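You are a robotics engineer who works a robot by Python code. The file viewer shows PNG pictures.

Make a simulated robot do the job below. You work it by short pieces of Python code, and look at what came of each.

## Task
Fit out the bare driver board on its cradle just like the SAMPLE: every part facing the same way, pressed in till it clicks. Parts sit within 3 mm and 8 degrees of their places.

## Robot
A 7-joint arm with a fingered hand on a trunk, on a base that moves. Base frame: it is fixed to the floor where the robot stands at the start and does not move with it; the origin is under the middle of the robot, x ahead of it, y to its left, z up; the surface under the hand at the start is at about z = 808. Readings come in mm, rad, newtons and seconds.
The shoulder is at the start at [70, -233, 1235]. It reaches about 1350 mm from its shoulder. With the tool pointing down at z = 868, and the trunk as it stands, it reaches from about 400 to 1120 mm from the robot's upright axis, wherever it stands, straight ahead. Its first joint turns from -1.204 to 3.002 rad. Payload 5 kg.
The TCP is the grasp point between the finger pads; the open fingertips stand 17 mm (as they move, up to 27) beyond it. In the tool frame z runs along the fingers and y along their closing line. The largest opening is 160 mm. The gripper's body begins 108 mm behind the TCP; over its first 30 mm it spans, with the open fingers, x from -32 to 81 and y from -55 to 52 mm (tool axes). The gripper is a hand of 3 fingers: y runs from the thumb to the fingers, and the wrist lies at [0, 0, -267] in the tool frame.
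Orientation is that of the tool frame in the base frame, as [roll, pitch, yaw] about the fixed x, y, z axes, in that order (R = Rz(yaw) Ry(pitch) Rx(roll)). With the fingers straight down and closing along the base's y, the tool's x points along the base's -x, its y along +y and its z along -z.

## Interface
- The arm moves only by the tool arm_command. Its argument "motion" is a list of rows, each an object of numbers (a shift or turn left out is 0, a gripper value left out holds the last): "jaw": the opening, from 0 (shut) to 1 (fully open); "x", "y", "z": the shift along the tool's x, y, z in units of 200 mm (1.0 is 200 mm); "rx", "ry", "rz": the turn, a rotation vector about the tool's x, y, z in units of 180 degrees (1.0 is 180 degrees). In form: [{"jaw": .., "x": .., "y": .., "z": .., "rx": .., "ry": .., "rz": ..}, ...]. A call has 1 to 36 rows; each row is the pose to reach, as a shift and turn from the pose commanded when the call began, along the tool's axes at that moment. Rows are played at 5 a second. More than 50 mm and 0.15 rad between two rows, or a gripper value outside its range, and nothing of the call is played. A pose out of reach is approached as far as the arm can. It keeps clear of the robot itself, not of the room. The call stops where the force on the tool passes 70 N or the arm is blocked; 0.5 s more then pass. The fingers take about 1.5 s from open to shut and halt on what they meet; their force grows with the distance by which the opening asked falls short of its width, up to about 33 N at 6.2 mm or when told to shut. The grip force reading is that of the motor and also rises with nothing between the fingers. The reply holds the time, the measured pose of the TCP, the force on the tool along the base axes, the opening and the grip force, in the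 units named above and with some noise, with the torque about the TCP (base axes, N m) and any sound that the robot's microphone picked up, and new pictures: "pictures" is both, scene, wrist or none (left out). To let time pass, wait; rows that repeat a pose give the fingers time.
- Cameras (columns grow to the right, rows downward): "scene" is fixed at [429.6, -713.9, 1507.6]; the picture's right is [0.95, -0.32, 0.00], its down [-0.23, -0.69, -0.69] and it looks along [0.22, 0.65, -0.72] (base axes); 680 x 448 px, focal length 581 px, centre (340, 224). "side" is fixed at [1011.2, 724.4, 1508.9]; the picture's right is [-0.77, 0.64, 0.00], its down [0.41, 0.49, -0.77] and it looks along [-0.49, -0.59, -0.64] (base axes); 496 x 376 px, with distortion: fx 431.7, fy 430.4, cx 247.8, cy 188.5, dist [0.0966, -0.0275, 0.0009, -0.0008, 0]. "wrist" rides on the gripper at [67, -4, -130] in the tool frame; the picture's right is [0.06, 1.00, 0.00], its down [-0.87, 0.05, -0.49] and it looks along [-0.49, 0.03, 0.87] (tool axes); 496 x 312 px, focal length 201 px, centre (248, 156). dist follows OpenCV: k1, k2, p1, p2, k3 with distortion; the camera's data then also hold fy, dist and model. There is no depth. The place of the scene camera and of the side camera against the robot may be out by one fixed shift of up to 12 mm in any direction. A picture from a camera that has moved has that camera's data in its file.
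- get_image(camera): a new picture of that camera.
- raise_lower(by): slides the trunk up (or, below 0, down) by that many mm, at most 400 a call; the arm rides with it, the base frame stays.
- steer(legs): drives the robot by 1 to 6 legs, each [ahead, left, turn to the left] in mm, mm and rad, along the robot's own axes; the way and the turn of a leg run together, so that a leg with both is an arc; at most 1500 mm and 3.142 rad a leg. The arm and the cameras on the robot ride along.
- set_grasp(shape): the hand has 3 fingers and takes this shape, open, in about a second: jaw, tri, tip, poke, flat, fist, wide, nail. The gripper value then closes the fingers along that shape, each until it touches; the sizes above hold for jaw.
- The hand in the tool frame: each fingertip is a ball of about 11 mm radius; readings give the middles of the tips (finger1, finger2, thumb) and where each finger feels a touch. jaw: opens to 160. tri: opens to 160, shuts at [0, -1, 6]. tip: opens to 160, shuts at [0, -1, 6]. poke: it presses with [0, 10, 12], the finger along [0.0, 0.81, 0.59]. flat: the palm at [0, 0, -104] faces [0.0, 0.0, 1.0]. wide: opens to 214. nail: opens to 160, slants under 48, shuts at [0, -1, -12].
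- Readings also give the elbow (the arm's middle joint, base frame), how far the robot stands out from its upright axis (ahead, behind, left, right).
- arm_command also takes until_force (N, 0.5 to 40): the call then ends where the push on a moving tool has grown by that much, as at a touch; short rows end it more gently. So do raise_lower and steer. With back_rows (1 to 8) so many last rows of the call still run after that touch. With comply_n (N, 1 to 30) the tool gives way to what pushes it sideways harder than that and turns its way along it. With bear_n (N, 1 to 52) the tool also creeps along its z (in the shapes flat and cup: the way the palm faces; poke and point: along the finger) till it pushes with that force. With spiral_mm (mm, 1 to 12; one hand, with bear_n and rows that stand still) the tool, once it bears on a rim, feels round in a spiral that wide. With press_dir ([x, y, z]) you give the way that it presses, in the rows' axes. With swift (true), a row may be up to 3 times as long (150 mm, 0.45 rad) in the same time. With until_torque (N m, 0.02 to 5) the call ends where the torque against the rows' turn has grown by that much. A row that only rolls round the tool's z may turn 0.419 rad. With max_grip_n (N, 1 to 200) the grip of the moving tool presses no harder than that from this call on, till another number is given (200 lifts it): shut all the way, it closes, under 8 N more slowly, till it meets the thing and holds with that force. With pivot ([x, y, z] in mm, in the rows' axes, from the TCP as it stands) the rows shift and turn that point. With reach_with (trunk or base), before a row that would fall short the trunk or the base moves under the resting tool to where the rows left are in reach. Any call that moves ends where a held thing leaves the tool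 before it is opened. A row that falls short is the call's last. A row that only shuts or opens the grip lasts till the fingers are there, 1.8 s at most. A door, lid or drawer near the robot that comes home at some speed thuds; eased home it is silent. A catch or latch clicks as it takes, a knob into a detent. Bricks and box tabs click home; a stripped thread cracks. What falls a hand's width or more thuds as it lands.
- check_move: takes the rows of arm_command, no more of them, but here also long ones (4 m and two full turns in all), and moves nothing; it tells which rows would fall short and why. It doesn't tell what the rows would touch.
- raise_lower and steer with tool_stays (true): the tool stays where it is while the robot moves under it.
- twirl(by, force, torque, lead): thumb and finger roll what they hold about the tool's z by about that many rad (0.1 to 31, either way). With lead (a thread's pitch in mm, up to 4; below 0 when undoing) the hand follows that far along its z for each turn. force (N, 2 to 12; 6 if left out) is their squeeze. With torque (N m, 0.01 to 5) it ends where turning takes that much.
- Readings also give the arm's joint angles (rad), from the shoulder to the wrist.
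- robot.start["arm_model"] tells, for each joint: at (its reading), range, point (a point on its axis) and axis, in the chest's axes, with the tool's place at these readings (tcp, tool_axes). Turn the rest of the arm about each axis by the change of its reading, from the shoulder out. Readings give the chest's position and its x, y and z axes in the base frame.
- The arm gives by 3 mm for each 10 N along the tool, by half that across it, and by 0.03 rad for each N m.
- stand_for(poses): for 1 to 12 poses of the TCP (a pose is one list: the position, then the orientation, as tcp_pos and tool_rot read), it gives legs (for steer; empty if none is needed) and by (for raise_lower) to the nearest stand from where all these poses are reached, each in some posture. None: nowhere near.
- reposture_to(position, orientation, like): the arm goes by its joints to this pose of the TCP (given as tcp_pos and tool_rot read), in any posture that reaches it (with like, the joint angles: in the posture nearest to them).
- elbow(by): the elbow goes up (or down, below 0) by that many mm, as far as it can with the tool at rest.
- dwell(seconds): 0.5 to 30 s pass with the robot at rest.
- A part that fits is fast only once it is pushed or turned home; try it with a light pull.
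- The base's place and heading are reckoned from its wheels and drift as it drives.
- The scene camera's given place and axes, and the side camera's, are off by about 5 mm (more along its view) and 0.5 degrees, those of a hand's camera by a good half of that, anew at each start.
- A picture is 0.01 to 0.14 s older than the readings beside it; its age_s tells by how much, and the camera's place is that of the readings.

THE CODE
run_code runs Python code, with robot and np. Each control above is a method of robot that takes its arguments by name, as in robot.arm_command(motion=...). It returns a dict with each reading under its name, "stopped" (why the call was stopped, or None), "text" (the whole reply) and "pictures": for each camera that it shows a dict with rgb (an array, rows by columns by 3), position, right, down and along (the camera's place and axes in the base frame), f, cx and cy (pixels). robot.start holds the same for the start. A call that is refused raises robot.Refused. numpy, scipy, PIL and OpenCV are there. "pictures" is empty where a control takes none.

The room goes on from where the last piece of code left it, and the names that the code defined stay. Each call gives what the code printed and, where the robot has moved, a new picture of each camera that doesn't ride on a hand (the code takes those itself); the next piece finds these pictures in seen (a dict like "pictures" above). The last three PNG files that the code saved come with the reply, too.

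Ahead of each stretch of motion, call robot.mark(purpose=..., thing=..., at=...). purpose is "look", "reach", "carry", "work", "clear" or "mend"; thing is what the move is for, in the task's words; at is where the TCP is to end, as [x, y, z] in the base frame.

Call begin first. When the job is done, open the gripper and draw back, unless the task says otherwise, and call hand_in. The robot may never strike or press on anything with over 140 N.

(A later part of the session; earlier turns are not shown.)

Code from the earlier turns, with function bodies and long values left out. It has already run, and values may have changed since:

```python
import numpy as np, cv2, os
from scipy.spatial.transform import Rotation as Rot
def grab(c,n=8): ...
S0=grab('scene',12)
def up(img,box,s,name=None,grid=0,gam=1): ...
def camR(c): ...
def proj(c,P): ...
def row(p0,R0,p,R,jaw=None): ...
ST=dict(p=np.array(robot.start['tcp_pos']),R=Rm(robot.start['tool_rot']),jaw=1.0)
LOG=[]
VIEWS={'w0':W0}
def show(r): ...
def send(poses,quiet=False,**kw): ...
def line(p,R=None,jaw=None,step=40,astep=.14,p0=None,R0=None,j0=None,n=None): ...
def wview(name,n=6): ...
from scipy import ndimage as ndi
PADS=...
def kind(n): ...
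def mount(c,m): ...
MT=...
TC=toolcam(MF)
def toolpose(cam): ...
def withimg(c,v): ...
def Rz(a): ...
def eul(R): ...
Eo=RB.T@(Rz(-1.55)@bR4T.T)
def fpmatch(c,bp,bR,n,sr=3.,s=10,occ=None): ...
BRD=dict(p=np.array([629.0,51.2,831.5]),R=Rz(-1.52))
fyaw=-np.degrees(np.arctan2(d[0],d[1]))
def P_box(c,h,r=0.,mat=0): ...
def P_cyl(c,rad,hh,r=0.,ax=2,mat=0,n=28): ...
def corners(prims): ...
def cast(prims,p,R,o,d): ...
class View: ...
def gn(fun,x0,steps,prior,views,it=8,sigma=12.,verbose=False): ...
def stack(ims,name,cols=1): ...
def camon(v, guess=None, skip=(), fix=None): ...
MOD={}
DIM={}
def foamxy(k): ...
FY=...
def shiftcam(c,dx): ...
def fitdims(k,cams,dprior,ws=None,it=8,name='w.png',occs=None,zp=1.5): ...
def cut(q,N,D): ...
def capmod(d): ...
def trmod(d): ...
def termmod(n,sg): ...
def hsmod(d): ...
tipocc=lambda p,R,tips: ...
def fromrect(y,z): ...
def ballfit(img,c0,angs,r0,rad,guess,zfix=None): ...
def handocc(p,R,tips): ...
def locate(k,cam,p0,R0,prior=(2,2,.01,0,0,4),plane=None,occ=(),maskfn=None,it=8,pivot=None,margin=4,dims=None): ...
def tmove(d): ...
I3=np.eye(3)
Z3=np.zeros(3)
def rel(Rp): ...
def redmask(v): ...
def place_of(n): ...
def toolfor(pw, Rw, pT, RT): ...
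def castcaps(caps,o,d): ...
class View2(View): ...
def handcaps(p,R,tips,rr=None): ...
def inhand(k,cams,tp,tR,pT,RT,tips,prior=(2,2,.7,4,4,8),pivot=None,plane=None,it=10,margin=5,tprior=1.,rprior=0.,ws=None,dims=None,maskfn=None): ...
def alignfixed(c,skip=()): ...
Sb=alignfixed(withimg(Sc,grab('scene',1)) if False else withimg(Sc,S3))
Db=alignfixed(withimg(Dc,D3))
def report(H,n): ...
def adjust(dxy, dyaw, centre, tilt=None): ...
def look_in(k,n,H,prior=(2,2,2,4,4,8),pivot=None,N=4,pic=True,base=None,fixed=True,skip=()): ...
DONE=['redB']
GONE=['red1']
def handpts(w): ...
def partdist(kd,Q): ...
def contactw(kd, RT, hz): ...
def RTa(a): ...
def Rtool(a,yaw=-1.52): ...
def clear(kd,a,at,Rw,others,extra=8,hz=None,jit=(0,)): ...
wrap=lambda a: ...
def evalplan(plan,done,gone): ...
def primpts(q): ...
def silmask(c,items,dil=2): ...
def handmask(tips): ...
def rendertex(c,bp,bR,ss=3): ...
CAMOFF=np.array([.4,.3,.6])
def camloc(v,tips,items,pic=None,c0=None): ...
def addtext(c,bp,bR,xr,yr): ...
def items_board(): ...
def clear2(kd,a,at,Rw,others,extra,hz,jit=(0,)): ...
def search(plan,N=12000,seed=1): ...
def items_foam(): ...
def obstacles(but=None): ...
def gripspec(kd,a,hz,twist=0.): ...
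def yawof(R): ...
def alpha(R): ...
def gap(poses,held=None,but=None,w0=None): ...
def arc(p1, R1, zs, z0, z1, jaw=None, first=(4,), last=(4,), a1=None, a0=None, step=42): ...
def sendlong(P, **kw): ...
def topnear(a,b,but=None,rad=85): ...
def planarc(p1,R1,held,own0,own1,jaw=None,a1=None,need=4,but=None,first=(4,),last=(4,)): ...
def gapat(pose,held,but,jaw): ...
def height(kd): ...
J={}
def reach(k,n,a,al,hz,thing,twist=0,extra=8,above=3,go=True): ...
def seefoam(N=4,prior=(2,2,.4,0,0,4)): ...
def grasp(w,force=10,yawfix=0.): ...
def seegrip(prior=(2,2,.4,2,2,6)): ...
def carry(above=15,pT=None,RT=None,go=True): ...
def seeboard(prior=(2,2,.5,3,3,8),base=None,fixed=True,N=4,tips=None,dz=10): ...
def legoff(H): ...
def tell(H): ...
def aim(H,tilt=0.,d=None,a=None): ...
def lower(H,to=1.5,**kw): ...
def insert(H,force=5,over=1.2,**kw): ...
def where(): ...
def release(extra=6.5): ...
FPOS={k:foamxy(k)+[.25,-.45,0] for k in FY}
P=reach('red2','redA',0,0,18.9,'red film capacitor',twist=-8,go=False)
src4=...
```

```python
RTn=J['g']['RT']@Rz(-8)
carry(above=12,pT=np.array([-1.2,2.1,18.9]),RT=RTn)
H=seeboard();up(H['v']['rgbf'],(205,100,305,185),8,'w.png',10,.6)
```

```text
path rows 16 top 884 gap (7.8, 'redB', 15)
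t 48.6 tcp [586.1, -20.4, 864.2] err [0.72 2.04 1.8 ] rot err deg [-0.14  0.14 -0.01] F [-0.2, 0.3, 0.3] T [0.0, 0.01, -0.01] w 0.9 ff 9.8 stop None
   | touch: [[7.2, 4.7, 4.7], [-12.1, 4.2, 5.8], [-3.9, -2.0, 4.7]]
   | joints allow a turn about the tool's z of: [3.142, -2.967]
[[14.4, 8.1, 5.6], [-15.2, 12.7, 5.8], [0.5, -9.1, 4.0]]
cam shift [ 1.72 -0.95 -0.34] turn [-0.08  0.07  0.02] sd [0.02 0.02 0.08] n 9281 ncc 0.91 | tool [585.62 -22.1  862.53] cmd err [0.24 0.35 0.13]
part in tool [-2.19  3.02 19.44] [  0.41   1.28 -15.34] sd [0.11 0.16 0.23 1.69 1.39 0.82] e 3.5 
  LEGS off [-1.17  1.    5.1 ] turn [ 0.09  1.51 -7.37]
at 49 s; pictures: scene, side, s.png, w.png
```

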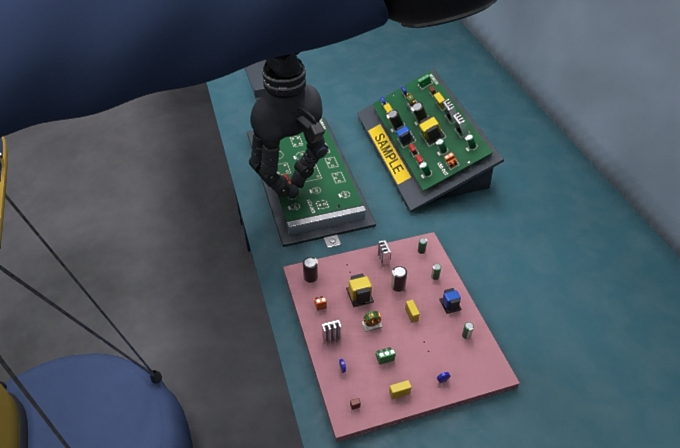

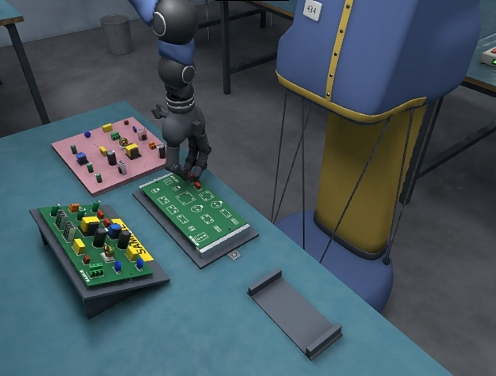

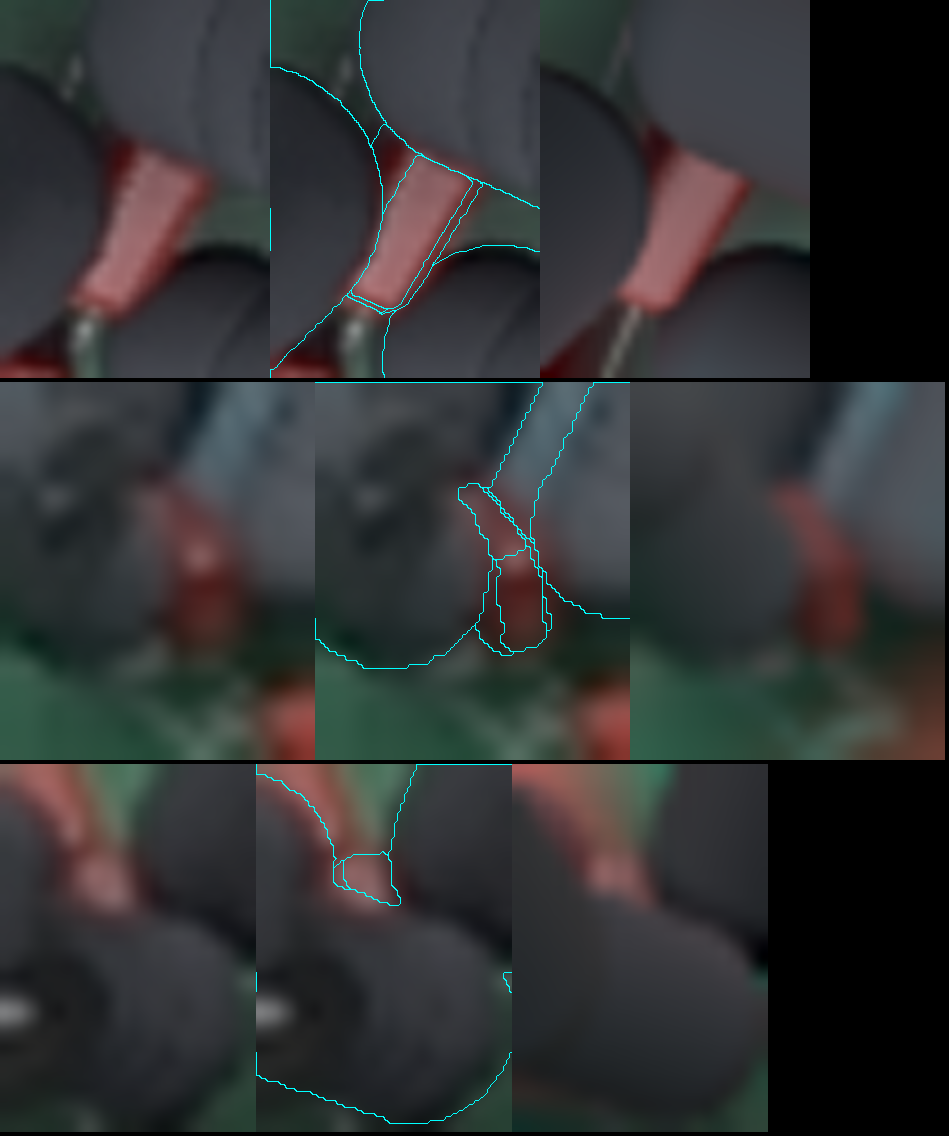

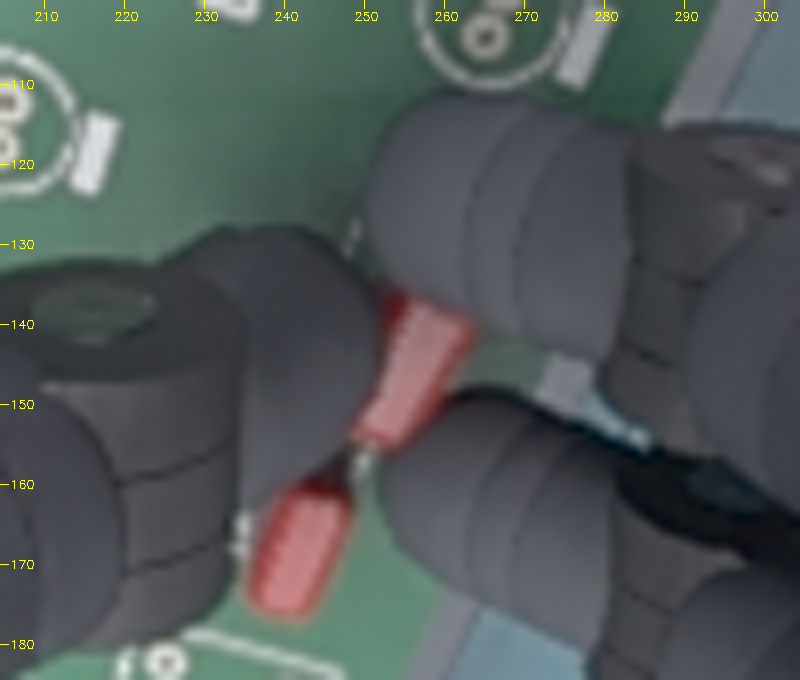

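```python
src5=r'''
_V2=View2 if View2.__name__=='View2' else _V2
class View3(_V2):
    def __init__(s,*a,**k):
        _V2.__init__(s,*a,**k);n=len(s.d);s.Ts=np.full(n,np.inf);cols=[];lab=np.full(n,-1);Ns=np.zeros((n,3));b=s.box
        for i,(nm,(kd,p,R)) in enumerate(STATIC().items()):
            pr=MOD[kd](DIM[kd]);P=p+corners(pr)@R.T
            if ((P-s.cam['position'])@camR(s.cam)[:,2]).min()<15:continue
            u=proj(s.cam,P)
            if u[:,0].max()<b[0] or u[:,0].min()>b[2] or u[:,1].max()<b[1] or u[:,1].min()>b[3]:continue
            T,M,N=cast(pr,p,R,s.cam['position'],s.d);m=T<s.Ts;s.Ts[m]=T[m];lab[m]=i*10+M[m];Ns[m]=N[m]
        s.bg=s.bg*(lab<0)[:,None];s.nbg=s.bg.shape[1]
        for l in np.unique(lab[lab>=0]):cols.append((lab==l)[:,None]*np.c_[np.ones(n),Ns])
        s.bg=np.hstack([s.bg]+cols).astype(np.float32)
    def basis(s,prims,p,R):
        key=(p.tobytes(),R.tobytes(),id(prims))
        if getattr(s,'pkey',None)!=key:s.pkey=key;s.pc=cast(prims,p,R,s.cam['position'],s.d);s.keep=prims
        T,M,N=s.pc;oc=(s.To<T)&(s.To<s.Ts);M=np.where(oc,-2,np.where(s.Ts<T,-1,M));cols=[s.bg*(M==-1)[:,None]]
        reg=[1e-4]*s.nbg+[1e-2]*(s.bg.shape[1]-s.nbg)
        s.sil=(M>=0).reshape(s.h,s.ss,s.wd,s.ss).mean((1,3));s.M=M;s.Nn=N
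        for m in sorted(set(q['mat'] for q in prims)):
            k=(M==m).astype(np.float32)[:,None]
            cols.append(k*np.c_[np.ones(len(k),np.float32),N,N[:,2]**2,N[:,0]**2,s.x,s.y].astype(np.float32));reg+=[1e-4]+[.03]*3+[.1]*2+[.3]*2
        for m in range(3):
            k=(oc&(s.Mo==m)).astype(np.float32)[:,None];cols.append(k*np.c_[np.ones(len(k)),s.No].astype(np.float32));reg+=[1e-3]+[.1]*3
        B=s.down(np.hstack(cols));nb=B[...,:1]
        sh=(ndi.gaussian_filter(s.sil,2.5)*nb[...,0])[...,None];reg+=[.3]
        return np.concatenate([B,sh],-1).reshape(s.h*s.wd,-1),np.array(reg)
View2=View3
def STATIC(): return {k:v for k,v in obstacles().items() if k not in('f_'+J.get('k',''),J.get('n'))}
'''
exec(src5)
H=seeboard(base=dict(p=np.array([-2,2.7,18.9]),R=J['g']['RT']@Rz(-15)))
lower(H,1.6)
J['base']=dict(p=np.r_[H['p'][:2],18.9],R=J['g']['RT']@Rz(-15))
H=seeboard(tips=H['tips'])
```

```text
cam shift [ 1.72 -0.95 -0.35] turn [-0.08  0.07  0.02] sd [0.02 0.02 0.08] n 9281 ncc 0.91 | tool [585.62 -22.1  862.52] cmd err [ 0.  0. -0.]
part in tool [-2.06  2.67 19.31] [  0.41  -0.8  -15.37] sd [0.1  0.17 0.23 1.6  1.41 0.76] e 3.4 
  LEGS off [-0.56  0.97  5.22] turn [ 0.23 -0.56 -7.4 ]
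t 49.5 tcp [587.9, -22.0, 860.4] err [1.61 0.67 1.49] rot err deg [ 0.13  0.18 -0.48] F [0.1, 0.9, -0.6] T [0.01, -0.01, 0.04] w 0.6 ff 10.3 stop None
   | touch: [[7.6, 4.4, 5.5], [-11.7, 4.1, 6.2], [-3.9, -2.4, 5.0]]
   | joints allow a turn about the tool's z of: [3.142, -2.793]
cam shift [ 0.46 -0.09  0.96] turn [-0.02  0.18  0.05] sd [0.01 0.02 0.07] n 9470 ncc 0.91 | tool [587.32 -22.64 859.38] cmd err [1.03 0.04 0.47]
part in tool [-2.34  3.14 19.62] [ -1.6    2.48 -15.29] sd [0.12 0.17 0.24 1.35 1.5  0.74] e 3.5 
  LEGS off [ 0.07 -0.09  1.79] turn [-2.08  2.62 -0.25]
at 49 s; pictures: scene, side, s.png
```

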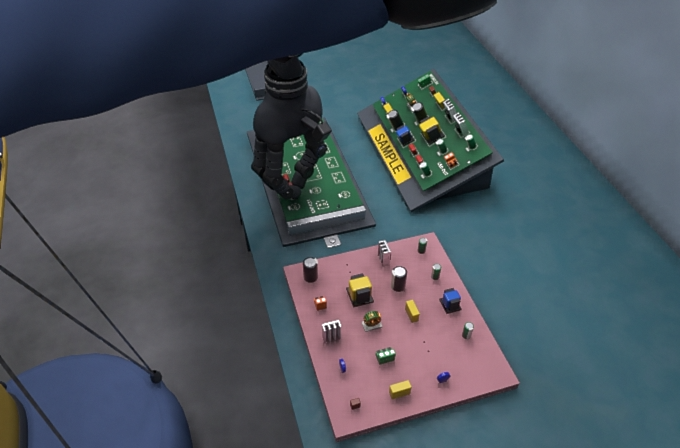

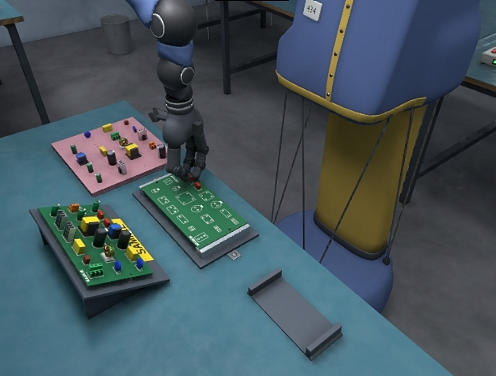

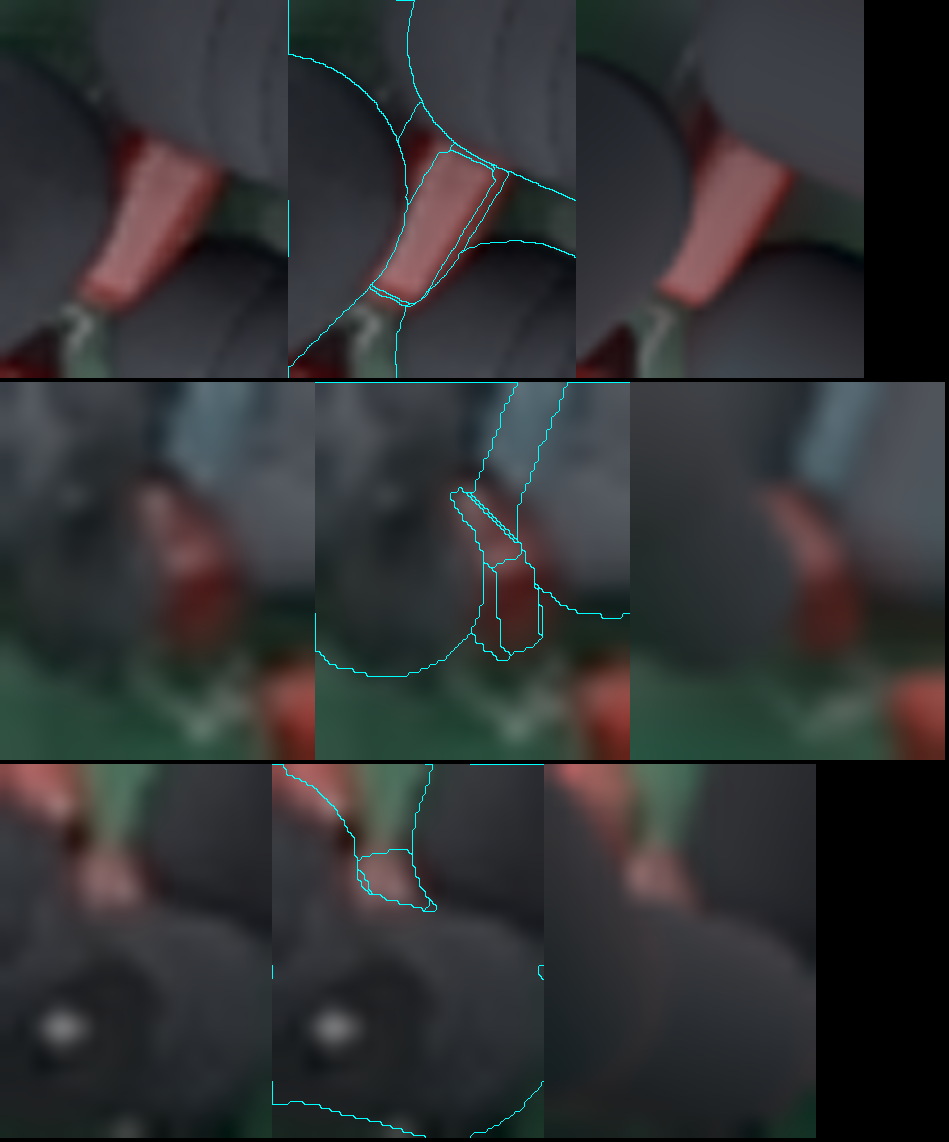

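```python
r=insert(H,force=5,d=(.45,-.05,0),a=(0,0,-.25));tp=where()
```

```text
t 51.3 tcp [586.4, -20.9, 857.5] err [-0.48  1.66  7.61] rot err deg [ 0.17  0.38 -0.16] F [-0.2, 0.0, 0.2] T [0.0, 0.01, 0.01] w 0.9 ff 10.1 stop stopped in row 7: the force on the tool changed by as much as was asked; the commanded pose now lies on the row's line, as far along as the tool got
   | touch: [[8.1, 4.5, 5.6], [-11.9, 3.7, 4.8], [-3.4, -2.2, 4.9]]
   | joints allow a turn about the tool's z of: [3.142, -2.793]
   | stopped in row 7: the force on the tool changed by as much as was asked; the commanded pose now lies on the row's line, as far along as the tool got
[[14.9, 8.9, 5.5], [-14.8, 10.8, 6.1], [-0.1, -10.0, 4.3]]
tool [586.52 -22.78 856.74] part seat over board [-0.46 -0.02  5.65]
at 51 s; pictures: scene, side
```

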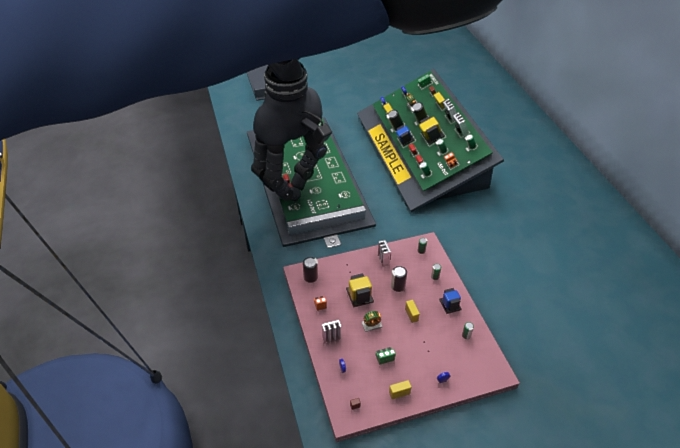

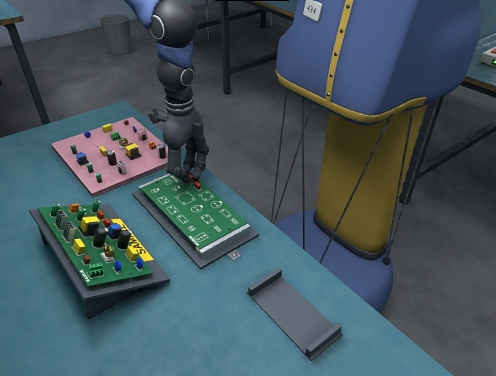

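```python
def feel(mm=2,n=3,rows=2):
    r=robot.arm_command(motion=[dict(x=0.)]*rows,bear_n=n,spiral_mm=mm);J['r']=r;LOG.append((dict(ST),{},{k:v for k,v in r.items() if k!='pictures'}));show(r);print(r['fingertips']);return r
r=feel(2,3);tp=where()
H=seeboard(base=dict(p=np.array([-2.2,2.9,18.9]),R=J['g']['RT']@Rz(-15)),prior=(2,2,1,4,4,8),tips=H['tips'])
```

```text
t 55.5 tcp [587.2, -22.9, 849.0] err [ 0.68 -0.12 -7.74] rot err deg [0.08 0.59 0.88] F [1.0, -0.2, 0.8] T [-0.01, -0.01, 0.0] w 0.2 ff 9.8 stop stopped in row 2: it sank and bears again, or is held from two sides; the commanded pose is now the measured one
   | mean force: [0.08, 0.08, 1.31]
   | touch: [-, [-12.1, 3.0, 7.2], [-2.9, -3.2, 4.7]]
   | joints allow a turn about the tool's z of: [3.316, -2.793]
   | the tool went since the first touch: [-0.6, -0.9, -7.7]
   | heard: snap
   | stopped in row 2: it sank and bears again, or is held from two sides; the commanded pose is now the measured one
[[15.1, 4.1, 3.0], [-14.4, 7.2, 4.6], [0.5, -8.6, 3.0]]
tool [585.9  -23.59 848.78] part seat over board [-1.14 -1.   -2.3 ]
cam shift [-0.9   0.16  0.84] turn [-0.04  0.12 -0.09] sd [0.01 0.02 0.06] n 9920 ncc 0.92 | tool [585.91 -23.58 848.78] cmd err [ 0.01  0.01 -0.  ]
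part in tool [-2.11  4.74 17.76] [ -3.49   4.83 -12.24] sd [0.18 0.24 0.29 1.84 1.96 1.45] e 3.3 
  LEGS off [-3.01 -2.38 -6.87] turn [-4.46  4.91  4.37]
at 56 s; pictures: scene, side, s.png
```

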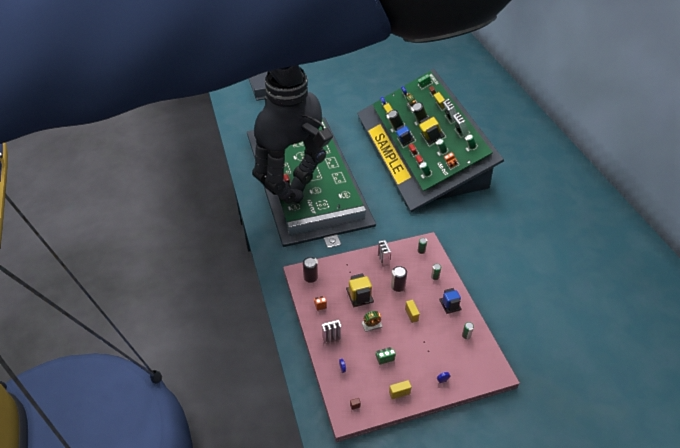

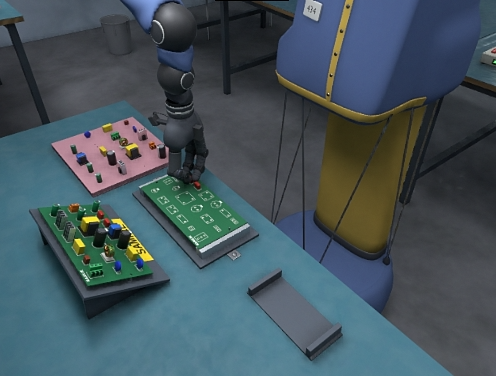

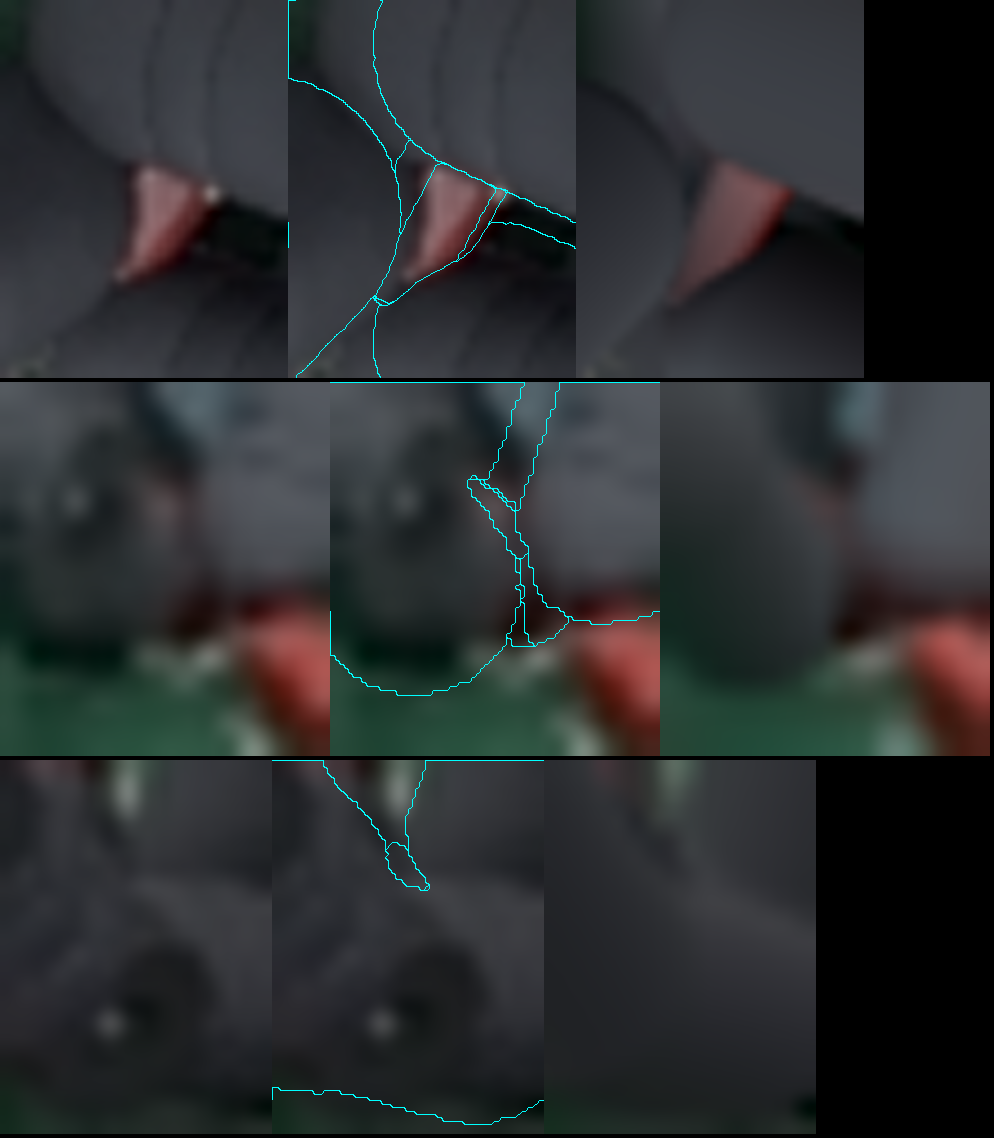

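```python
def check(n,tips=None,N=4,pic='s.png',v=None,fixed='ds'):
    v=v or wview(n+'_c',N);tips=J['r']['fingertips'] if tips is None else tips
    c,msg=camloc(v,tips,items_board());tp,tR=toolpose(c);cs=[c]
    if 'd' in fixed:cs.append(withimg(Db,grab('side',N)))
    if 's' in fixed:cs.append(withimg(Sb,grab('scene',N)))
    keep=J.get('n');J['n']=n
    G=inhand(n,cs,tp,tR,tR.T@(place_of(n)-tp),tR.T@BRD['R'],tips,prior=(2,2,2,5,5,5),pivot=(0,0,7),plane=(BRD['p'],BRD['R']));J['n']=keep
    print(msg);print('SEAT',n,BRD['R'].T@(G['pw']-place_of(n)),np.degrees(Rot.from_matrix(BRD['R'].T@G['Rw']).as_rotvec()),'e',round(G['e'],1));ST['p']=tp.copy()
    if pic:stack([q.pic() for q in G['V']],pic)
    return G
def release(extra=7,lift=None):
    w=max(J['g']['w'],3)+extra;p=ST['p'].copy();lift=lift or height(J['kd'])+20-J['g']['pT'][2]+4
    robot.mark(purpose='clear',thing=J['thing'],at=[float(x) for x in p+[0,0,lift]])
    J['r']=send([(p+[0,0,.5],ST['R'],w/160),(p+[0,0,1.2],ST['R'],None),(p+[0,0,2],ST['R'],None),(p+[0,0,8],ST['R'],None),(p+[0,0,lift],ST['R'],None)])
    if J['n'] not in DONE:DONE.append(J['n'])
release();G=check('redA')
```

```text
t 57.5 tcp [585.5, -22.1, 870.0] err [-0.41  1.48  0.92] rot err deg [0.02 0.44 0.88] F [-0.1, -0.1, -0.1] T [-0.01, -0.02, -0.02] w 14.5 ff 0.0 stop None
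   | joints allow a turn about the tool's z of: [3.316, -2.793]
shift [0.98 0.44 0.56] turn [-0.05  0.14  0.02] sd [0.02 0.02 0.07] n 9695 ncc 0.92
SEAT redA [ 0.2  -0.11  0.22] [ 0.19  0.13 -1.62] e 4.0
at 58 s; pictures: scene, side, s.png
```

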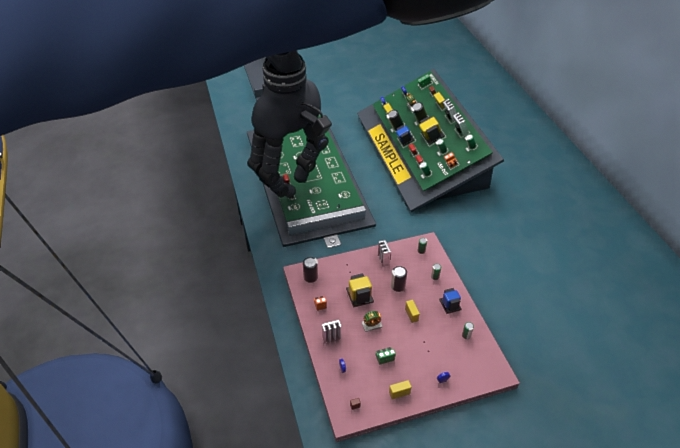

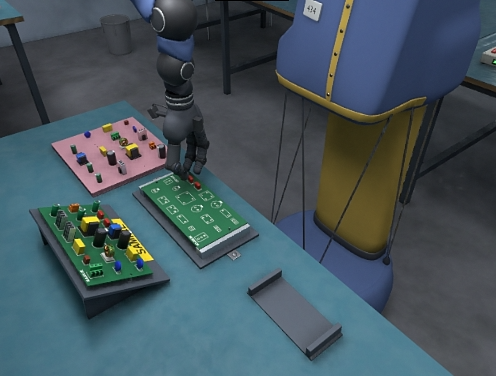

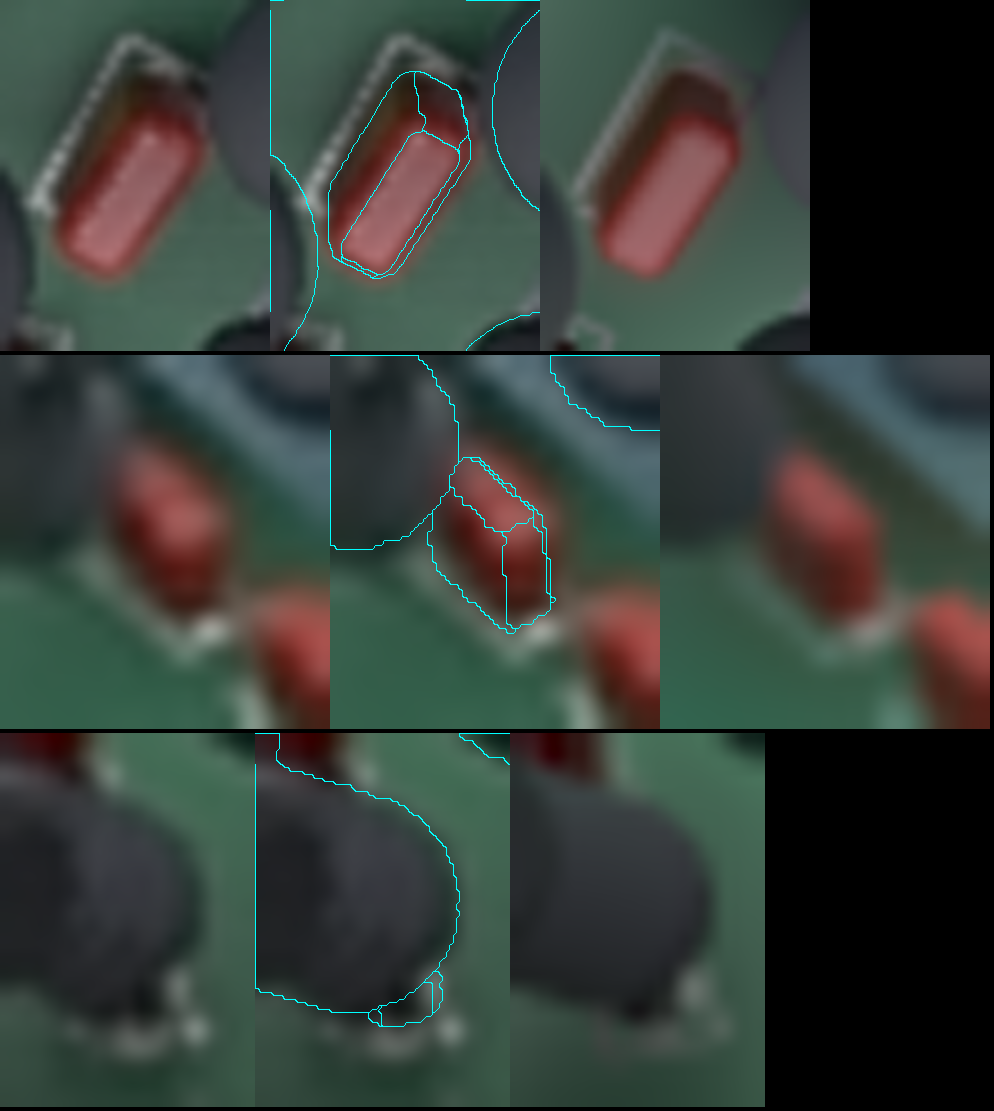

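```python
def syncR(tR):
    e=np.degrees(Rot.from_matrix(tR@(ST['R']@Eo).T).as_rotvec())
    print('turn off',e);ST['R']=tR@Eo.T
v=VIEWS['redA_c'];c,msg=camloc(v,J['r']['fingertips'],items_board());syncR(toolpose(c)[1])
_gs=gripspec if gripspec.__name__=='gripspec' else _gs
def gripspec2(kd,a,hz,twist=0.):
    if abs(twist)<20:return _gs(kd,a,hz,twist)
    RT=RTa(a)@Rz(twist);s=np.sign(twist);x0=7.7*s;ys=np.arange(45,-8,-.02);o=[]
    for x,r,z,sg in((15*s,10.9,6,1),(0,11.8,5,-1)):
        dd=partdist(kd,np.c_[x-x0+0*ys,sg*ys,z-hz+0*ys]@RT)-r;o.append(ys[np.nonzero(dd<0)[0][0]])
    w=o[0]+o[1]-22.7;return dict(RT=RT,pT=np.array([x0,10.9+w/2-o[0],hz]),w=w,kd=kd)
gripspec=gripspec2
H=reach('disc1','discB',0,0,18.8,'blue disc varistor',twist=-34,extra=7)
```

```text
turn off [-0.33  0.63  0.93]
grip [-7.7  -0.05 18.8 ] w 1.3 tcp [ 567.45 -352.86  832.8 ] alpha -34
path rows 13 top 877 gap (9.5, 'f_fuse', 12)
t 60.5 tcp [568.3, -352.4, 833.9] err [ 0.85  0.46 -1.9 ] rot err deg [ 0.38 -0.45 -0.03] F [-0.3, 0.4, 0.8] T [0.0, 0.01, -0.01] w 11.2 ff 0.1 stop None
   | joints allow a turn about the tool's z of: [4.014, -1.92]
foam: part in tool [-7.71  0.95 20.56] want [-7.7  -0.05 18.8 ] yaw off [-0.11  0.3   1.03] e 3.8 tips [ 13.54  12.71 -15.    15.95   0.61 -17.6 ] world [ 0.09 -1.49 -0.34]
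at 61 s; pictures: scene, side, s.png, w.png
```

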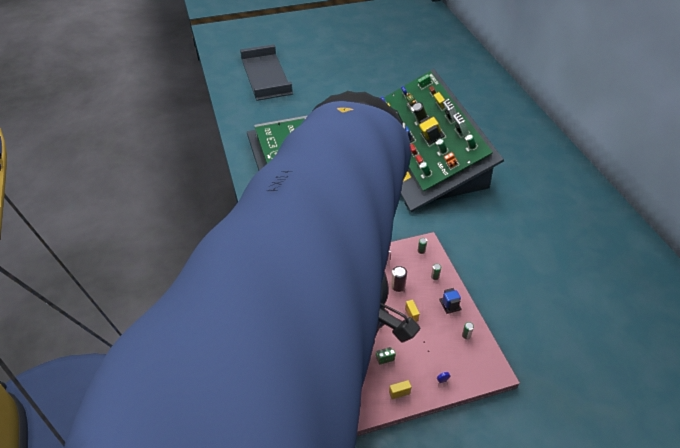

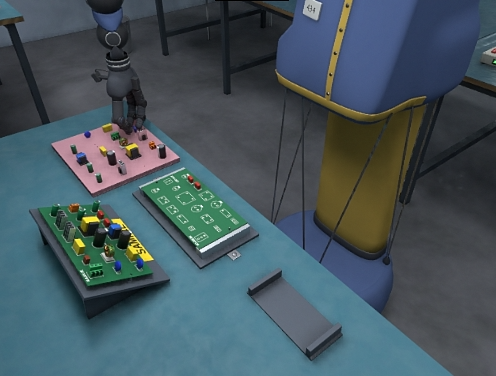

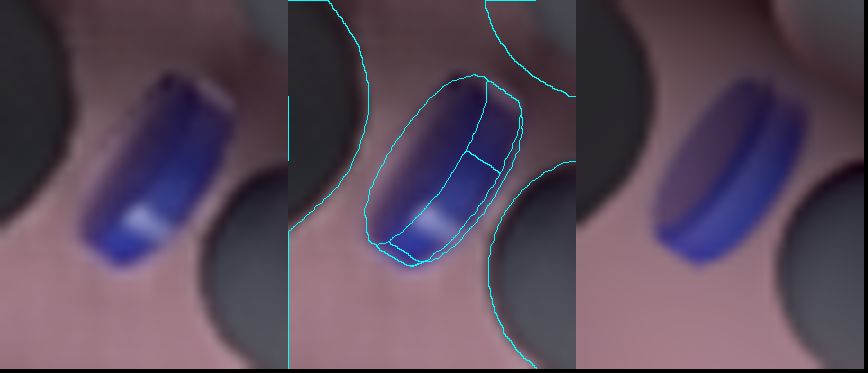

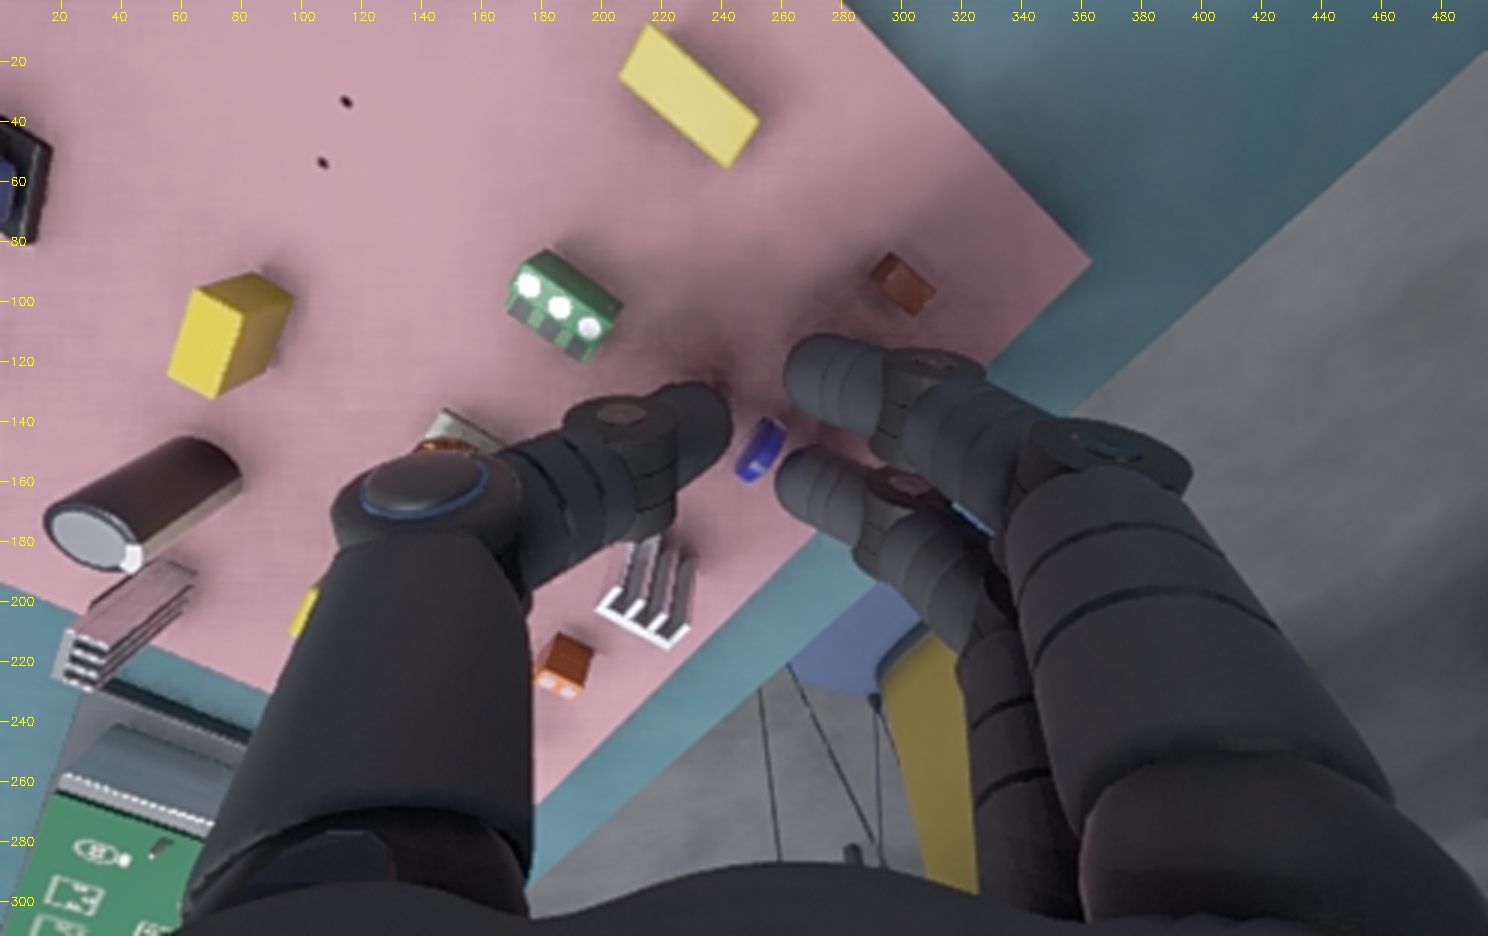

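```python
print(eul(H['tR']))
def grasp(w=0.,force=6,yawfix=0.,dp=(0,0,0)):
    H=J['Hf'];g=J['g'];p=tmove(H['p']-g['pT']+np.array(dp));R=Rz(yawfix)@ST['R']
    J['r']=r=send([(p,R,None),(p,R,w/160),(p,R,w/160)],max_grip_n=force);print(r['fingertips']);J['wc']=w
    J['vg']=wview(J['k']+'_g',3)
grasp(0,6);H=seegrip(prior=(2,2,.4,.01,2,6))
up(J['vg']['rgbf'],(205,100,305,185),8,'w.png',10,.6)
```

```text
[-179.69   -0.08  -57.33]
t 61.8 tcp [568.1, -353.0, 832.3] err [ 0.65  1.38 -0.17] rot err deg [ 0.38 -0.45 -0.03] F [0.5, 0.4, -0.7] T [-0.02, 0.06, -0.01] w 0.1 ff 5.9 stop None
   | mean force: [0.06, -0.06, 0.12]
   | touch: [-, [-10.0, 4.1, 5.8], [-4.8, -0.8, 5.0]]
   | joints allow a turn about the tool's z of: [4.014, -1.92]
[[14.9, 5.8, 5.1], [-14.3, 10.6, 5.5], [0.7, -9.6, 3.9]]
gripped: in tool [-7.92  0.97 18.3 ] turn [-0.    0.73 -1.38] e 3.6 tips [ 14.58   8.1  -14.13  10.6    2.52  -9.41]
at 62 s; pictures: scene, side, d.png, w.png
```

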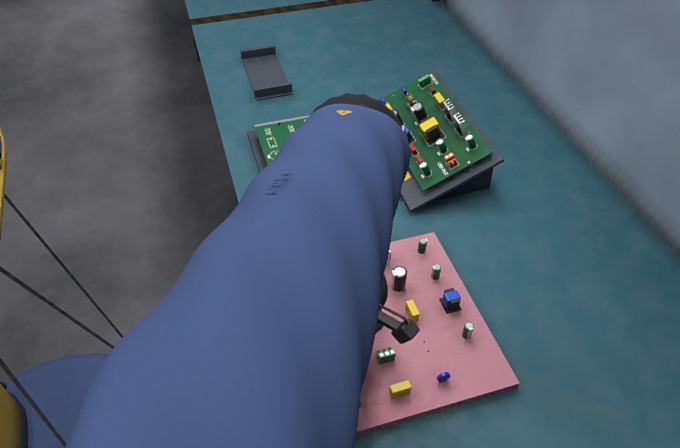

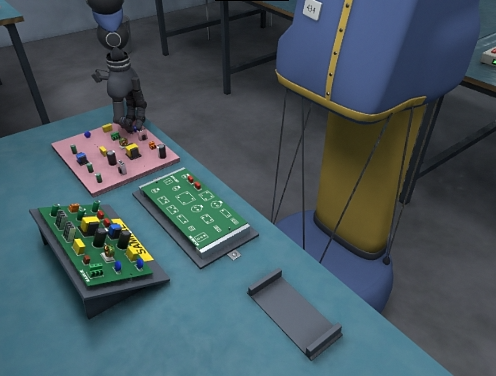

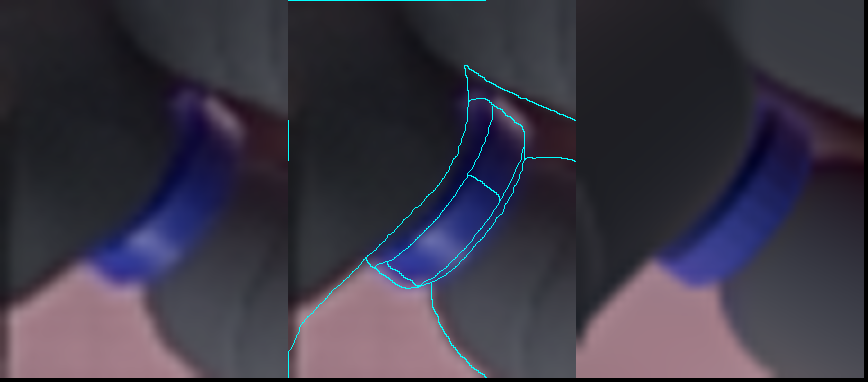

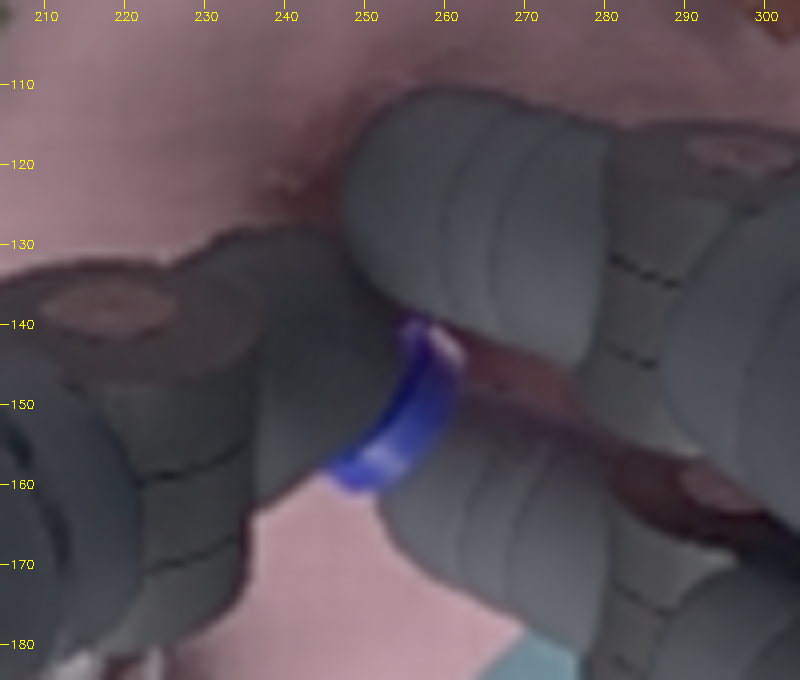

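```python
carry(above=11,pT=np.array([-7.9,1.,18.5]),RT=J['g']['RT']@Rz(-2))
H=seeboard(prior=(2,2,.5,.01,3,8));up(H['v']['rgbf'],(205,100,305,185),8,'w.png',10,.6)
```

```text
path rows 21 top 884 gap (9.4, 'f_fuse', 0)
t 66.6 tcp [638.3, 150.9, 862.0] err [1.24 1.48 1.  ] rot err deg [ 0.18 -0.03 -0.3 ] F [0.5, 0.0, 0.7] T [0.04, 0.06, -0.03] w 0.1 ff 5.3 stop None
   | touch: [-, [-9.0, 4.4, 5.0], [-5.5, -1.7, 4.9]]
   | joints allow a turn about the tool's z of: [3.491, -2.793]
[[14.9, 5.8, 5.1], [-15.5, 10.1, 4.5], [0.7, -9.6, 3.9]]
cam shift [ 1.68  1.71 -0.69] turn [ 0.13 -0.01  0.02] sd [0.02 0.02 0.07] n 13686 ncc 0.88 | tool [637.74 149.71 862.22] cmd err [0.68 0.29 1.22]
part in tool [-7.76  0.51 17.91] [-0.01 -0.37 -4.53] sd [0.15 0.14 0.23 0.01 1.13 1.03] e 3.7 
  LEGS off [1.17 0.53 6.33] turn [ 0.1  -0.27 -2.66]
at 67 s; pictures: scene, side, s.png, w.png
```

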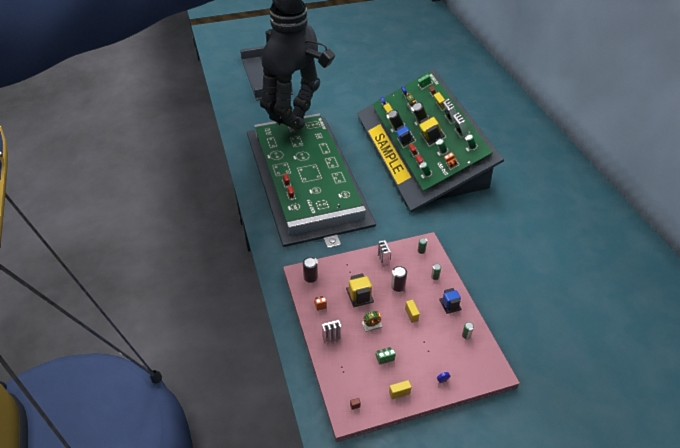

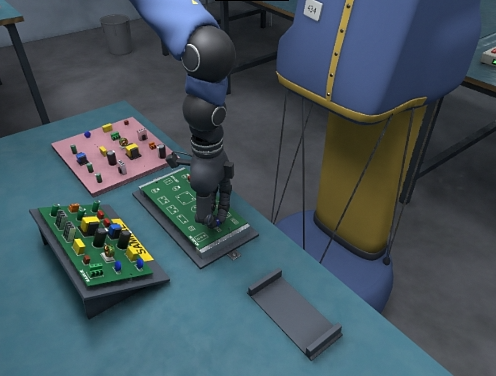

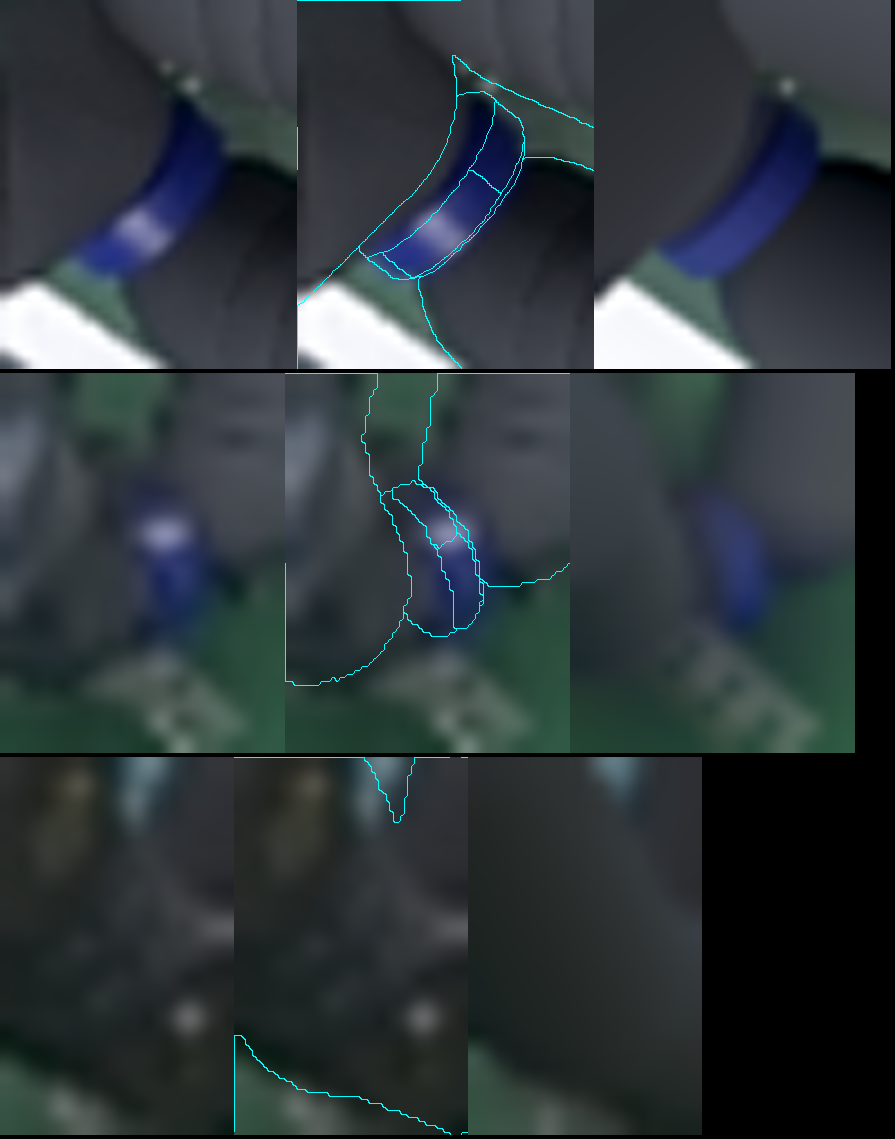

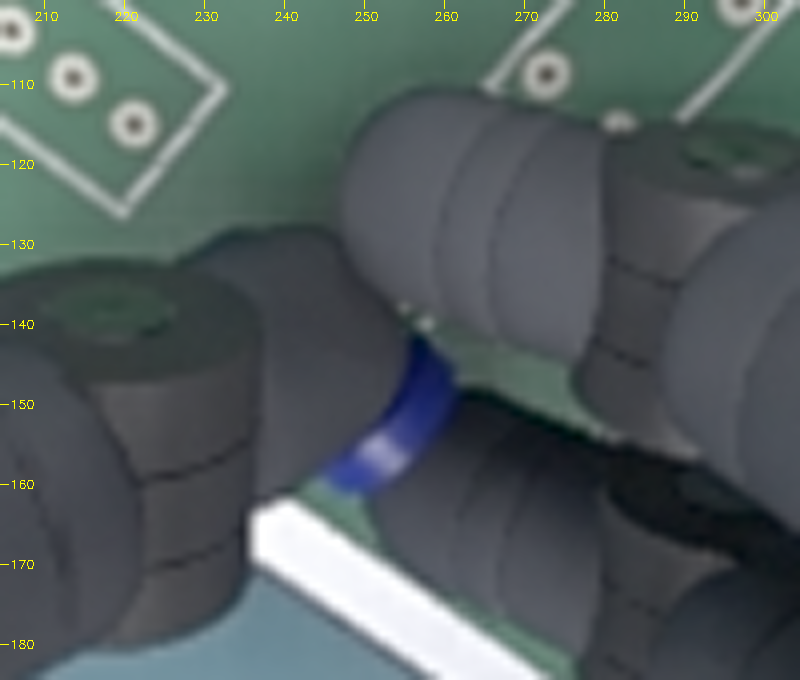

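```python
lower(H,1.8)
J['base']=dict(p=np.r_[H['p'][:2],18.3],R=J['g']['RT']@Rz(-4))
H=seeboard(prior=(2,2,.4,.01,2,8),fixed='d')
```

```text
t 67.3 tcp [637.5, 150.1, 859.0] err [0.66 0.67 1.31] rot err deg [ 0.19  0.07 -0.21] F [-0.2, -0.9, -0.4] T [-0.02, -0.03, 0.04] w 0.1 ff 6.6 stop None
   | touch: [-, [-8.9, 3.9, 5.1], [-4.9, -2.4, 5.0]]
   | joints allow a turn about the tool's z of: [3.491, -2.793]
cam shift [0.67 0.77 1.16] turn [0.14 0.03 0.04] sd [0.02 0.01 0.06] n 14332 ncc 0.88 | tool [636.81 149.85 858.51] cmd err [-0.03  0.42  0.82]
part in tool [-7.53  0.45 17.57] [-0.03 -0.84 -5.88] sd [0.15 0.15 0.24 0.01 1.11 1.11] e 3.7 
  LEGS off [0.28 0.3  2.95] turn [ 0.14 -0.93 -1.35]
at 67 s; pictures: scene, side, s.png
```

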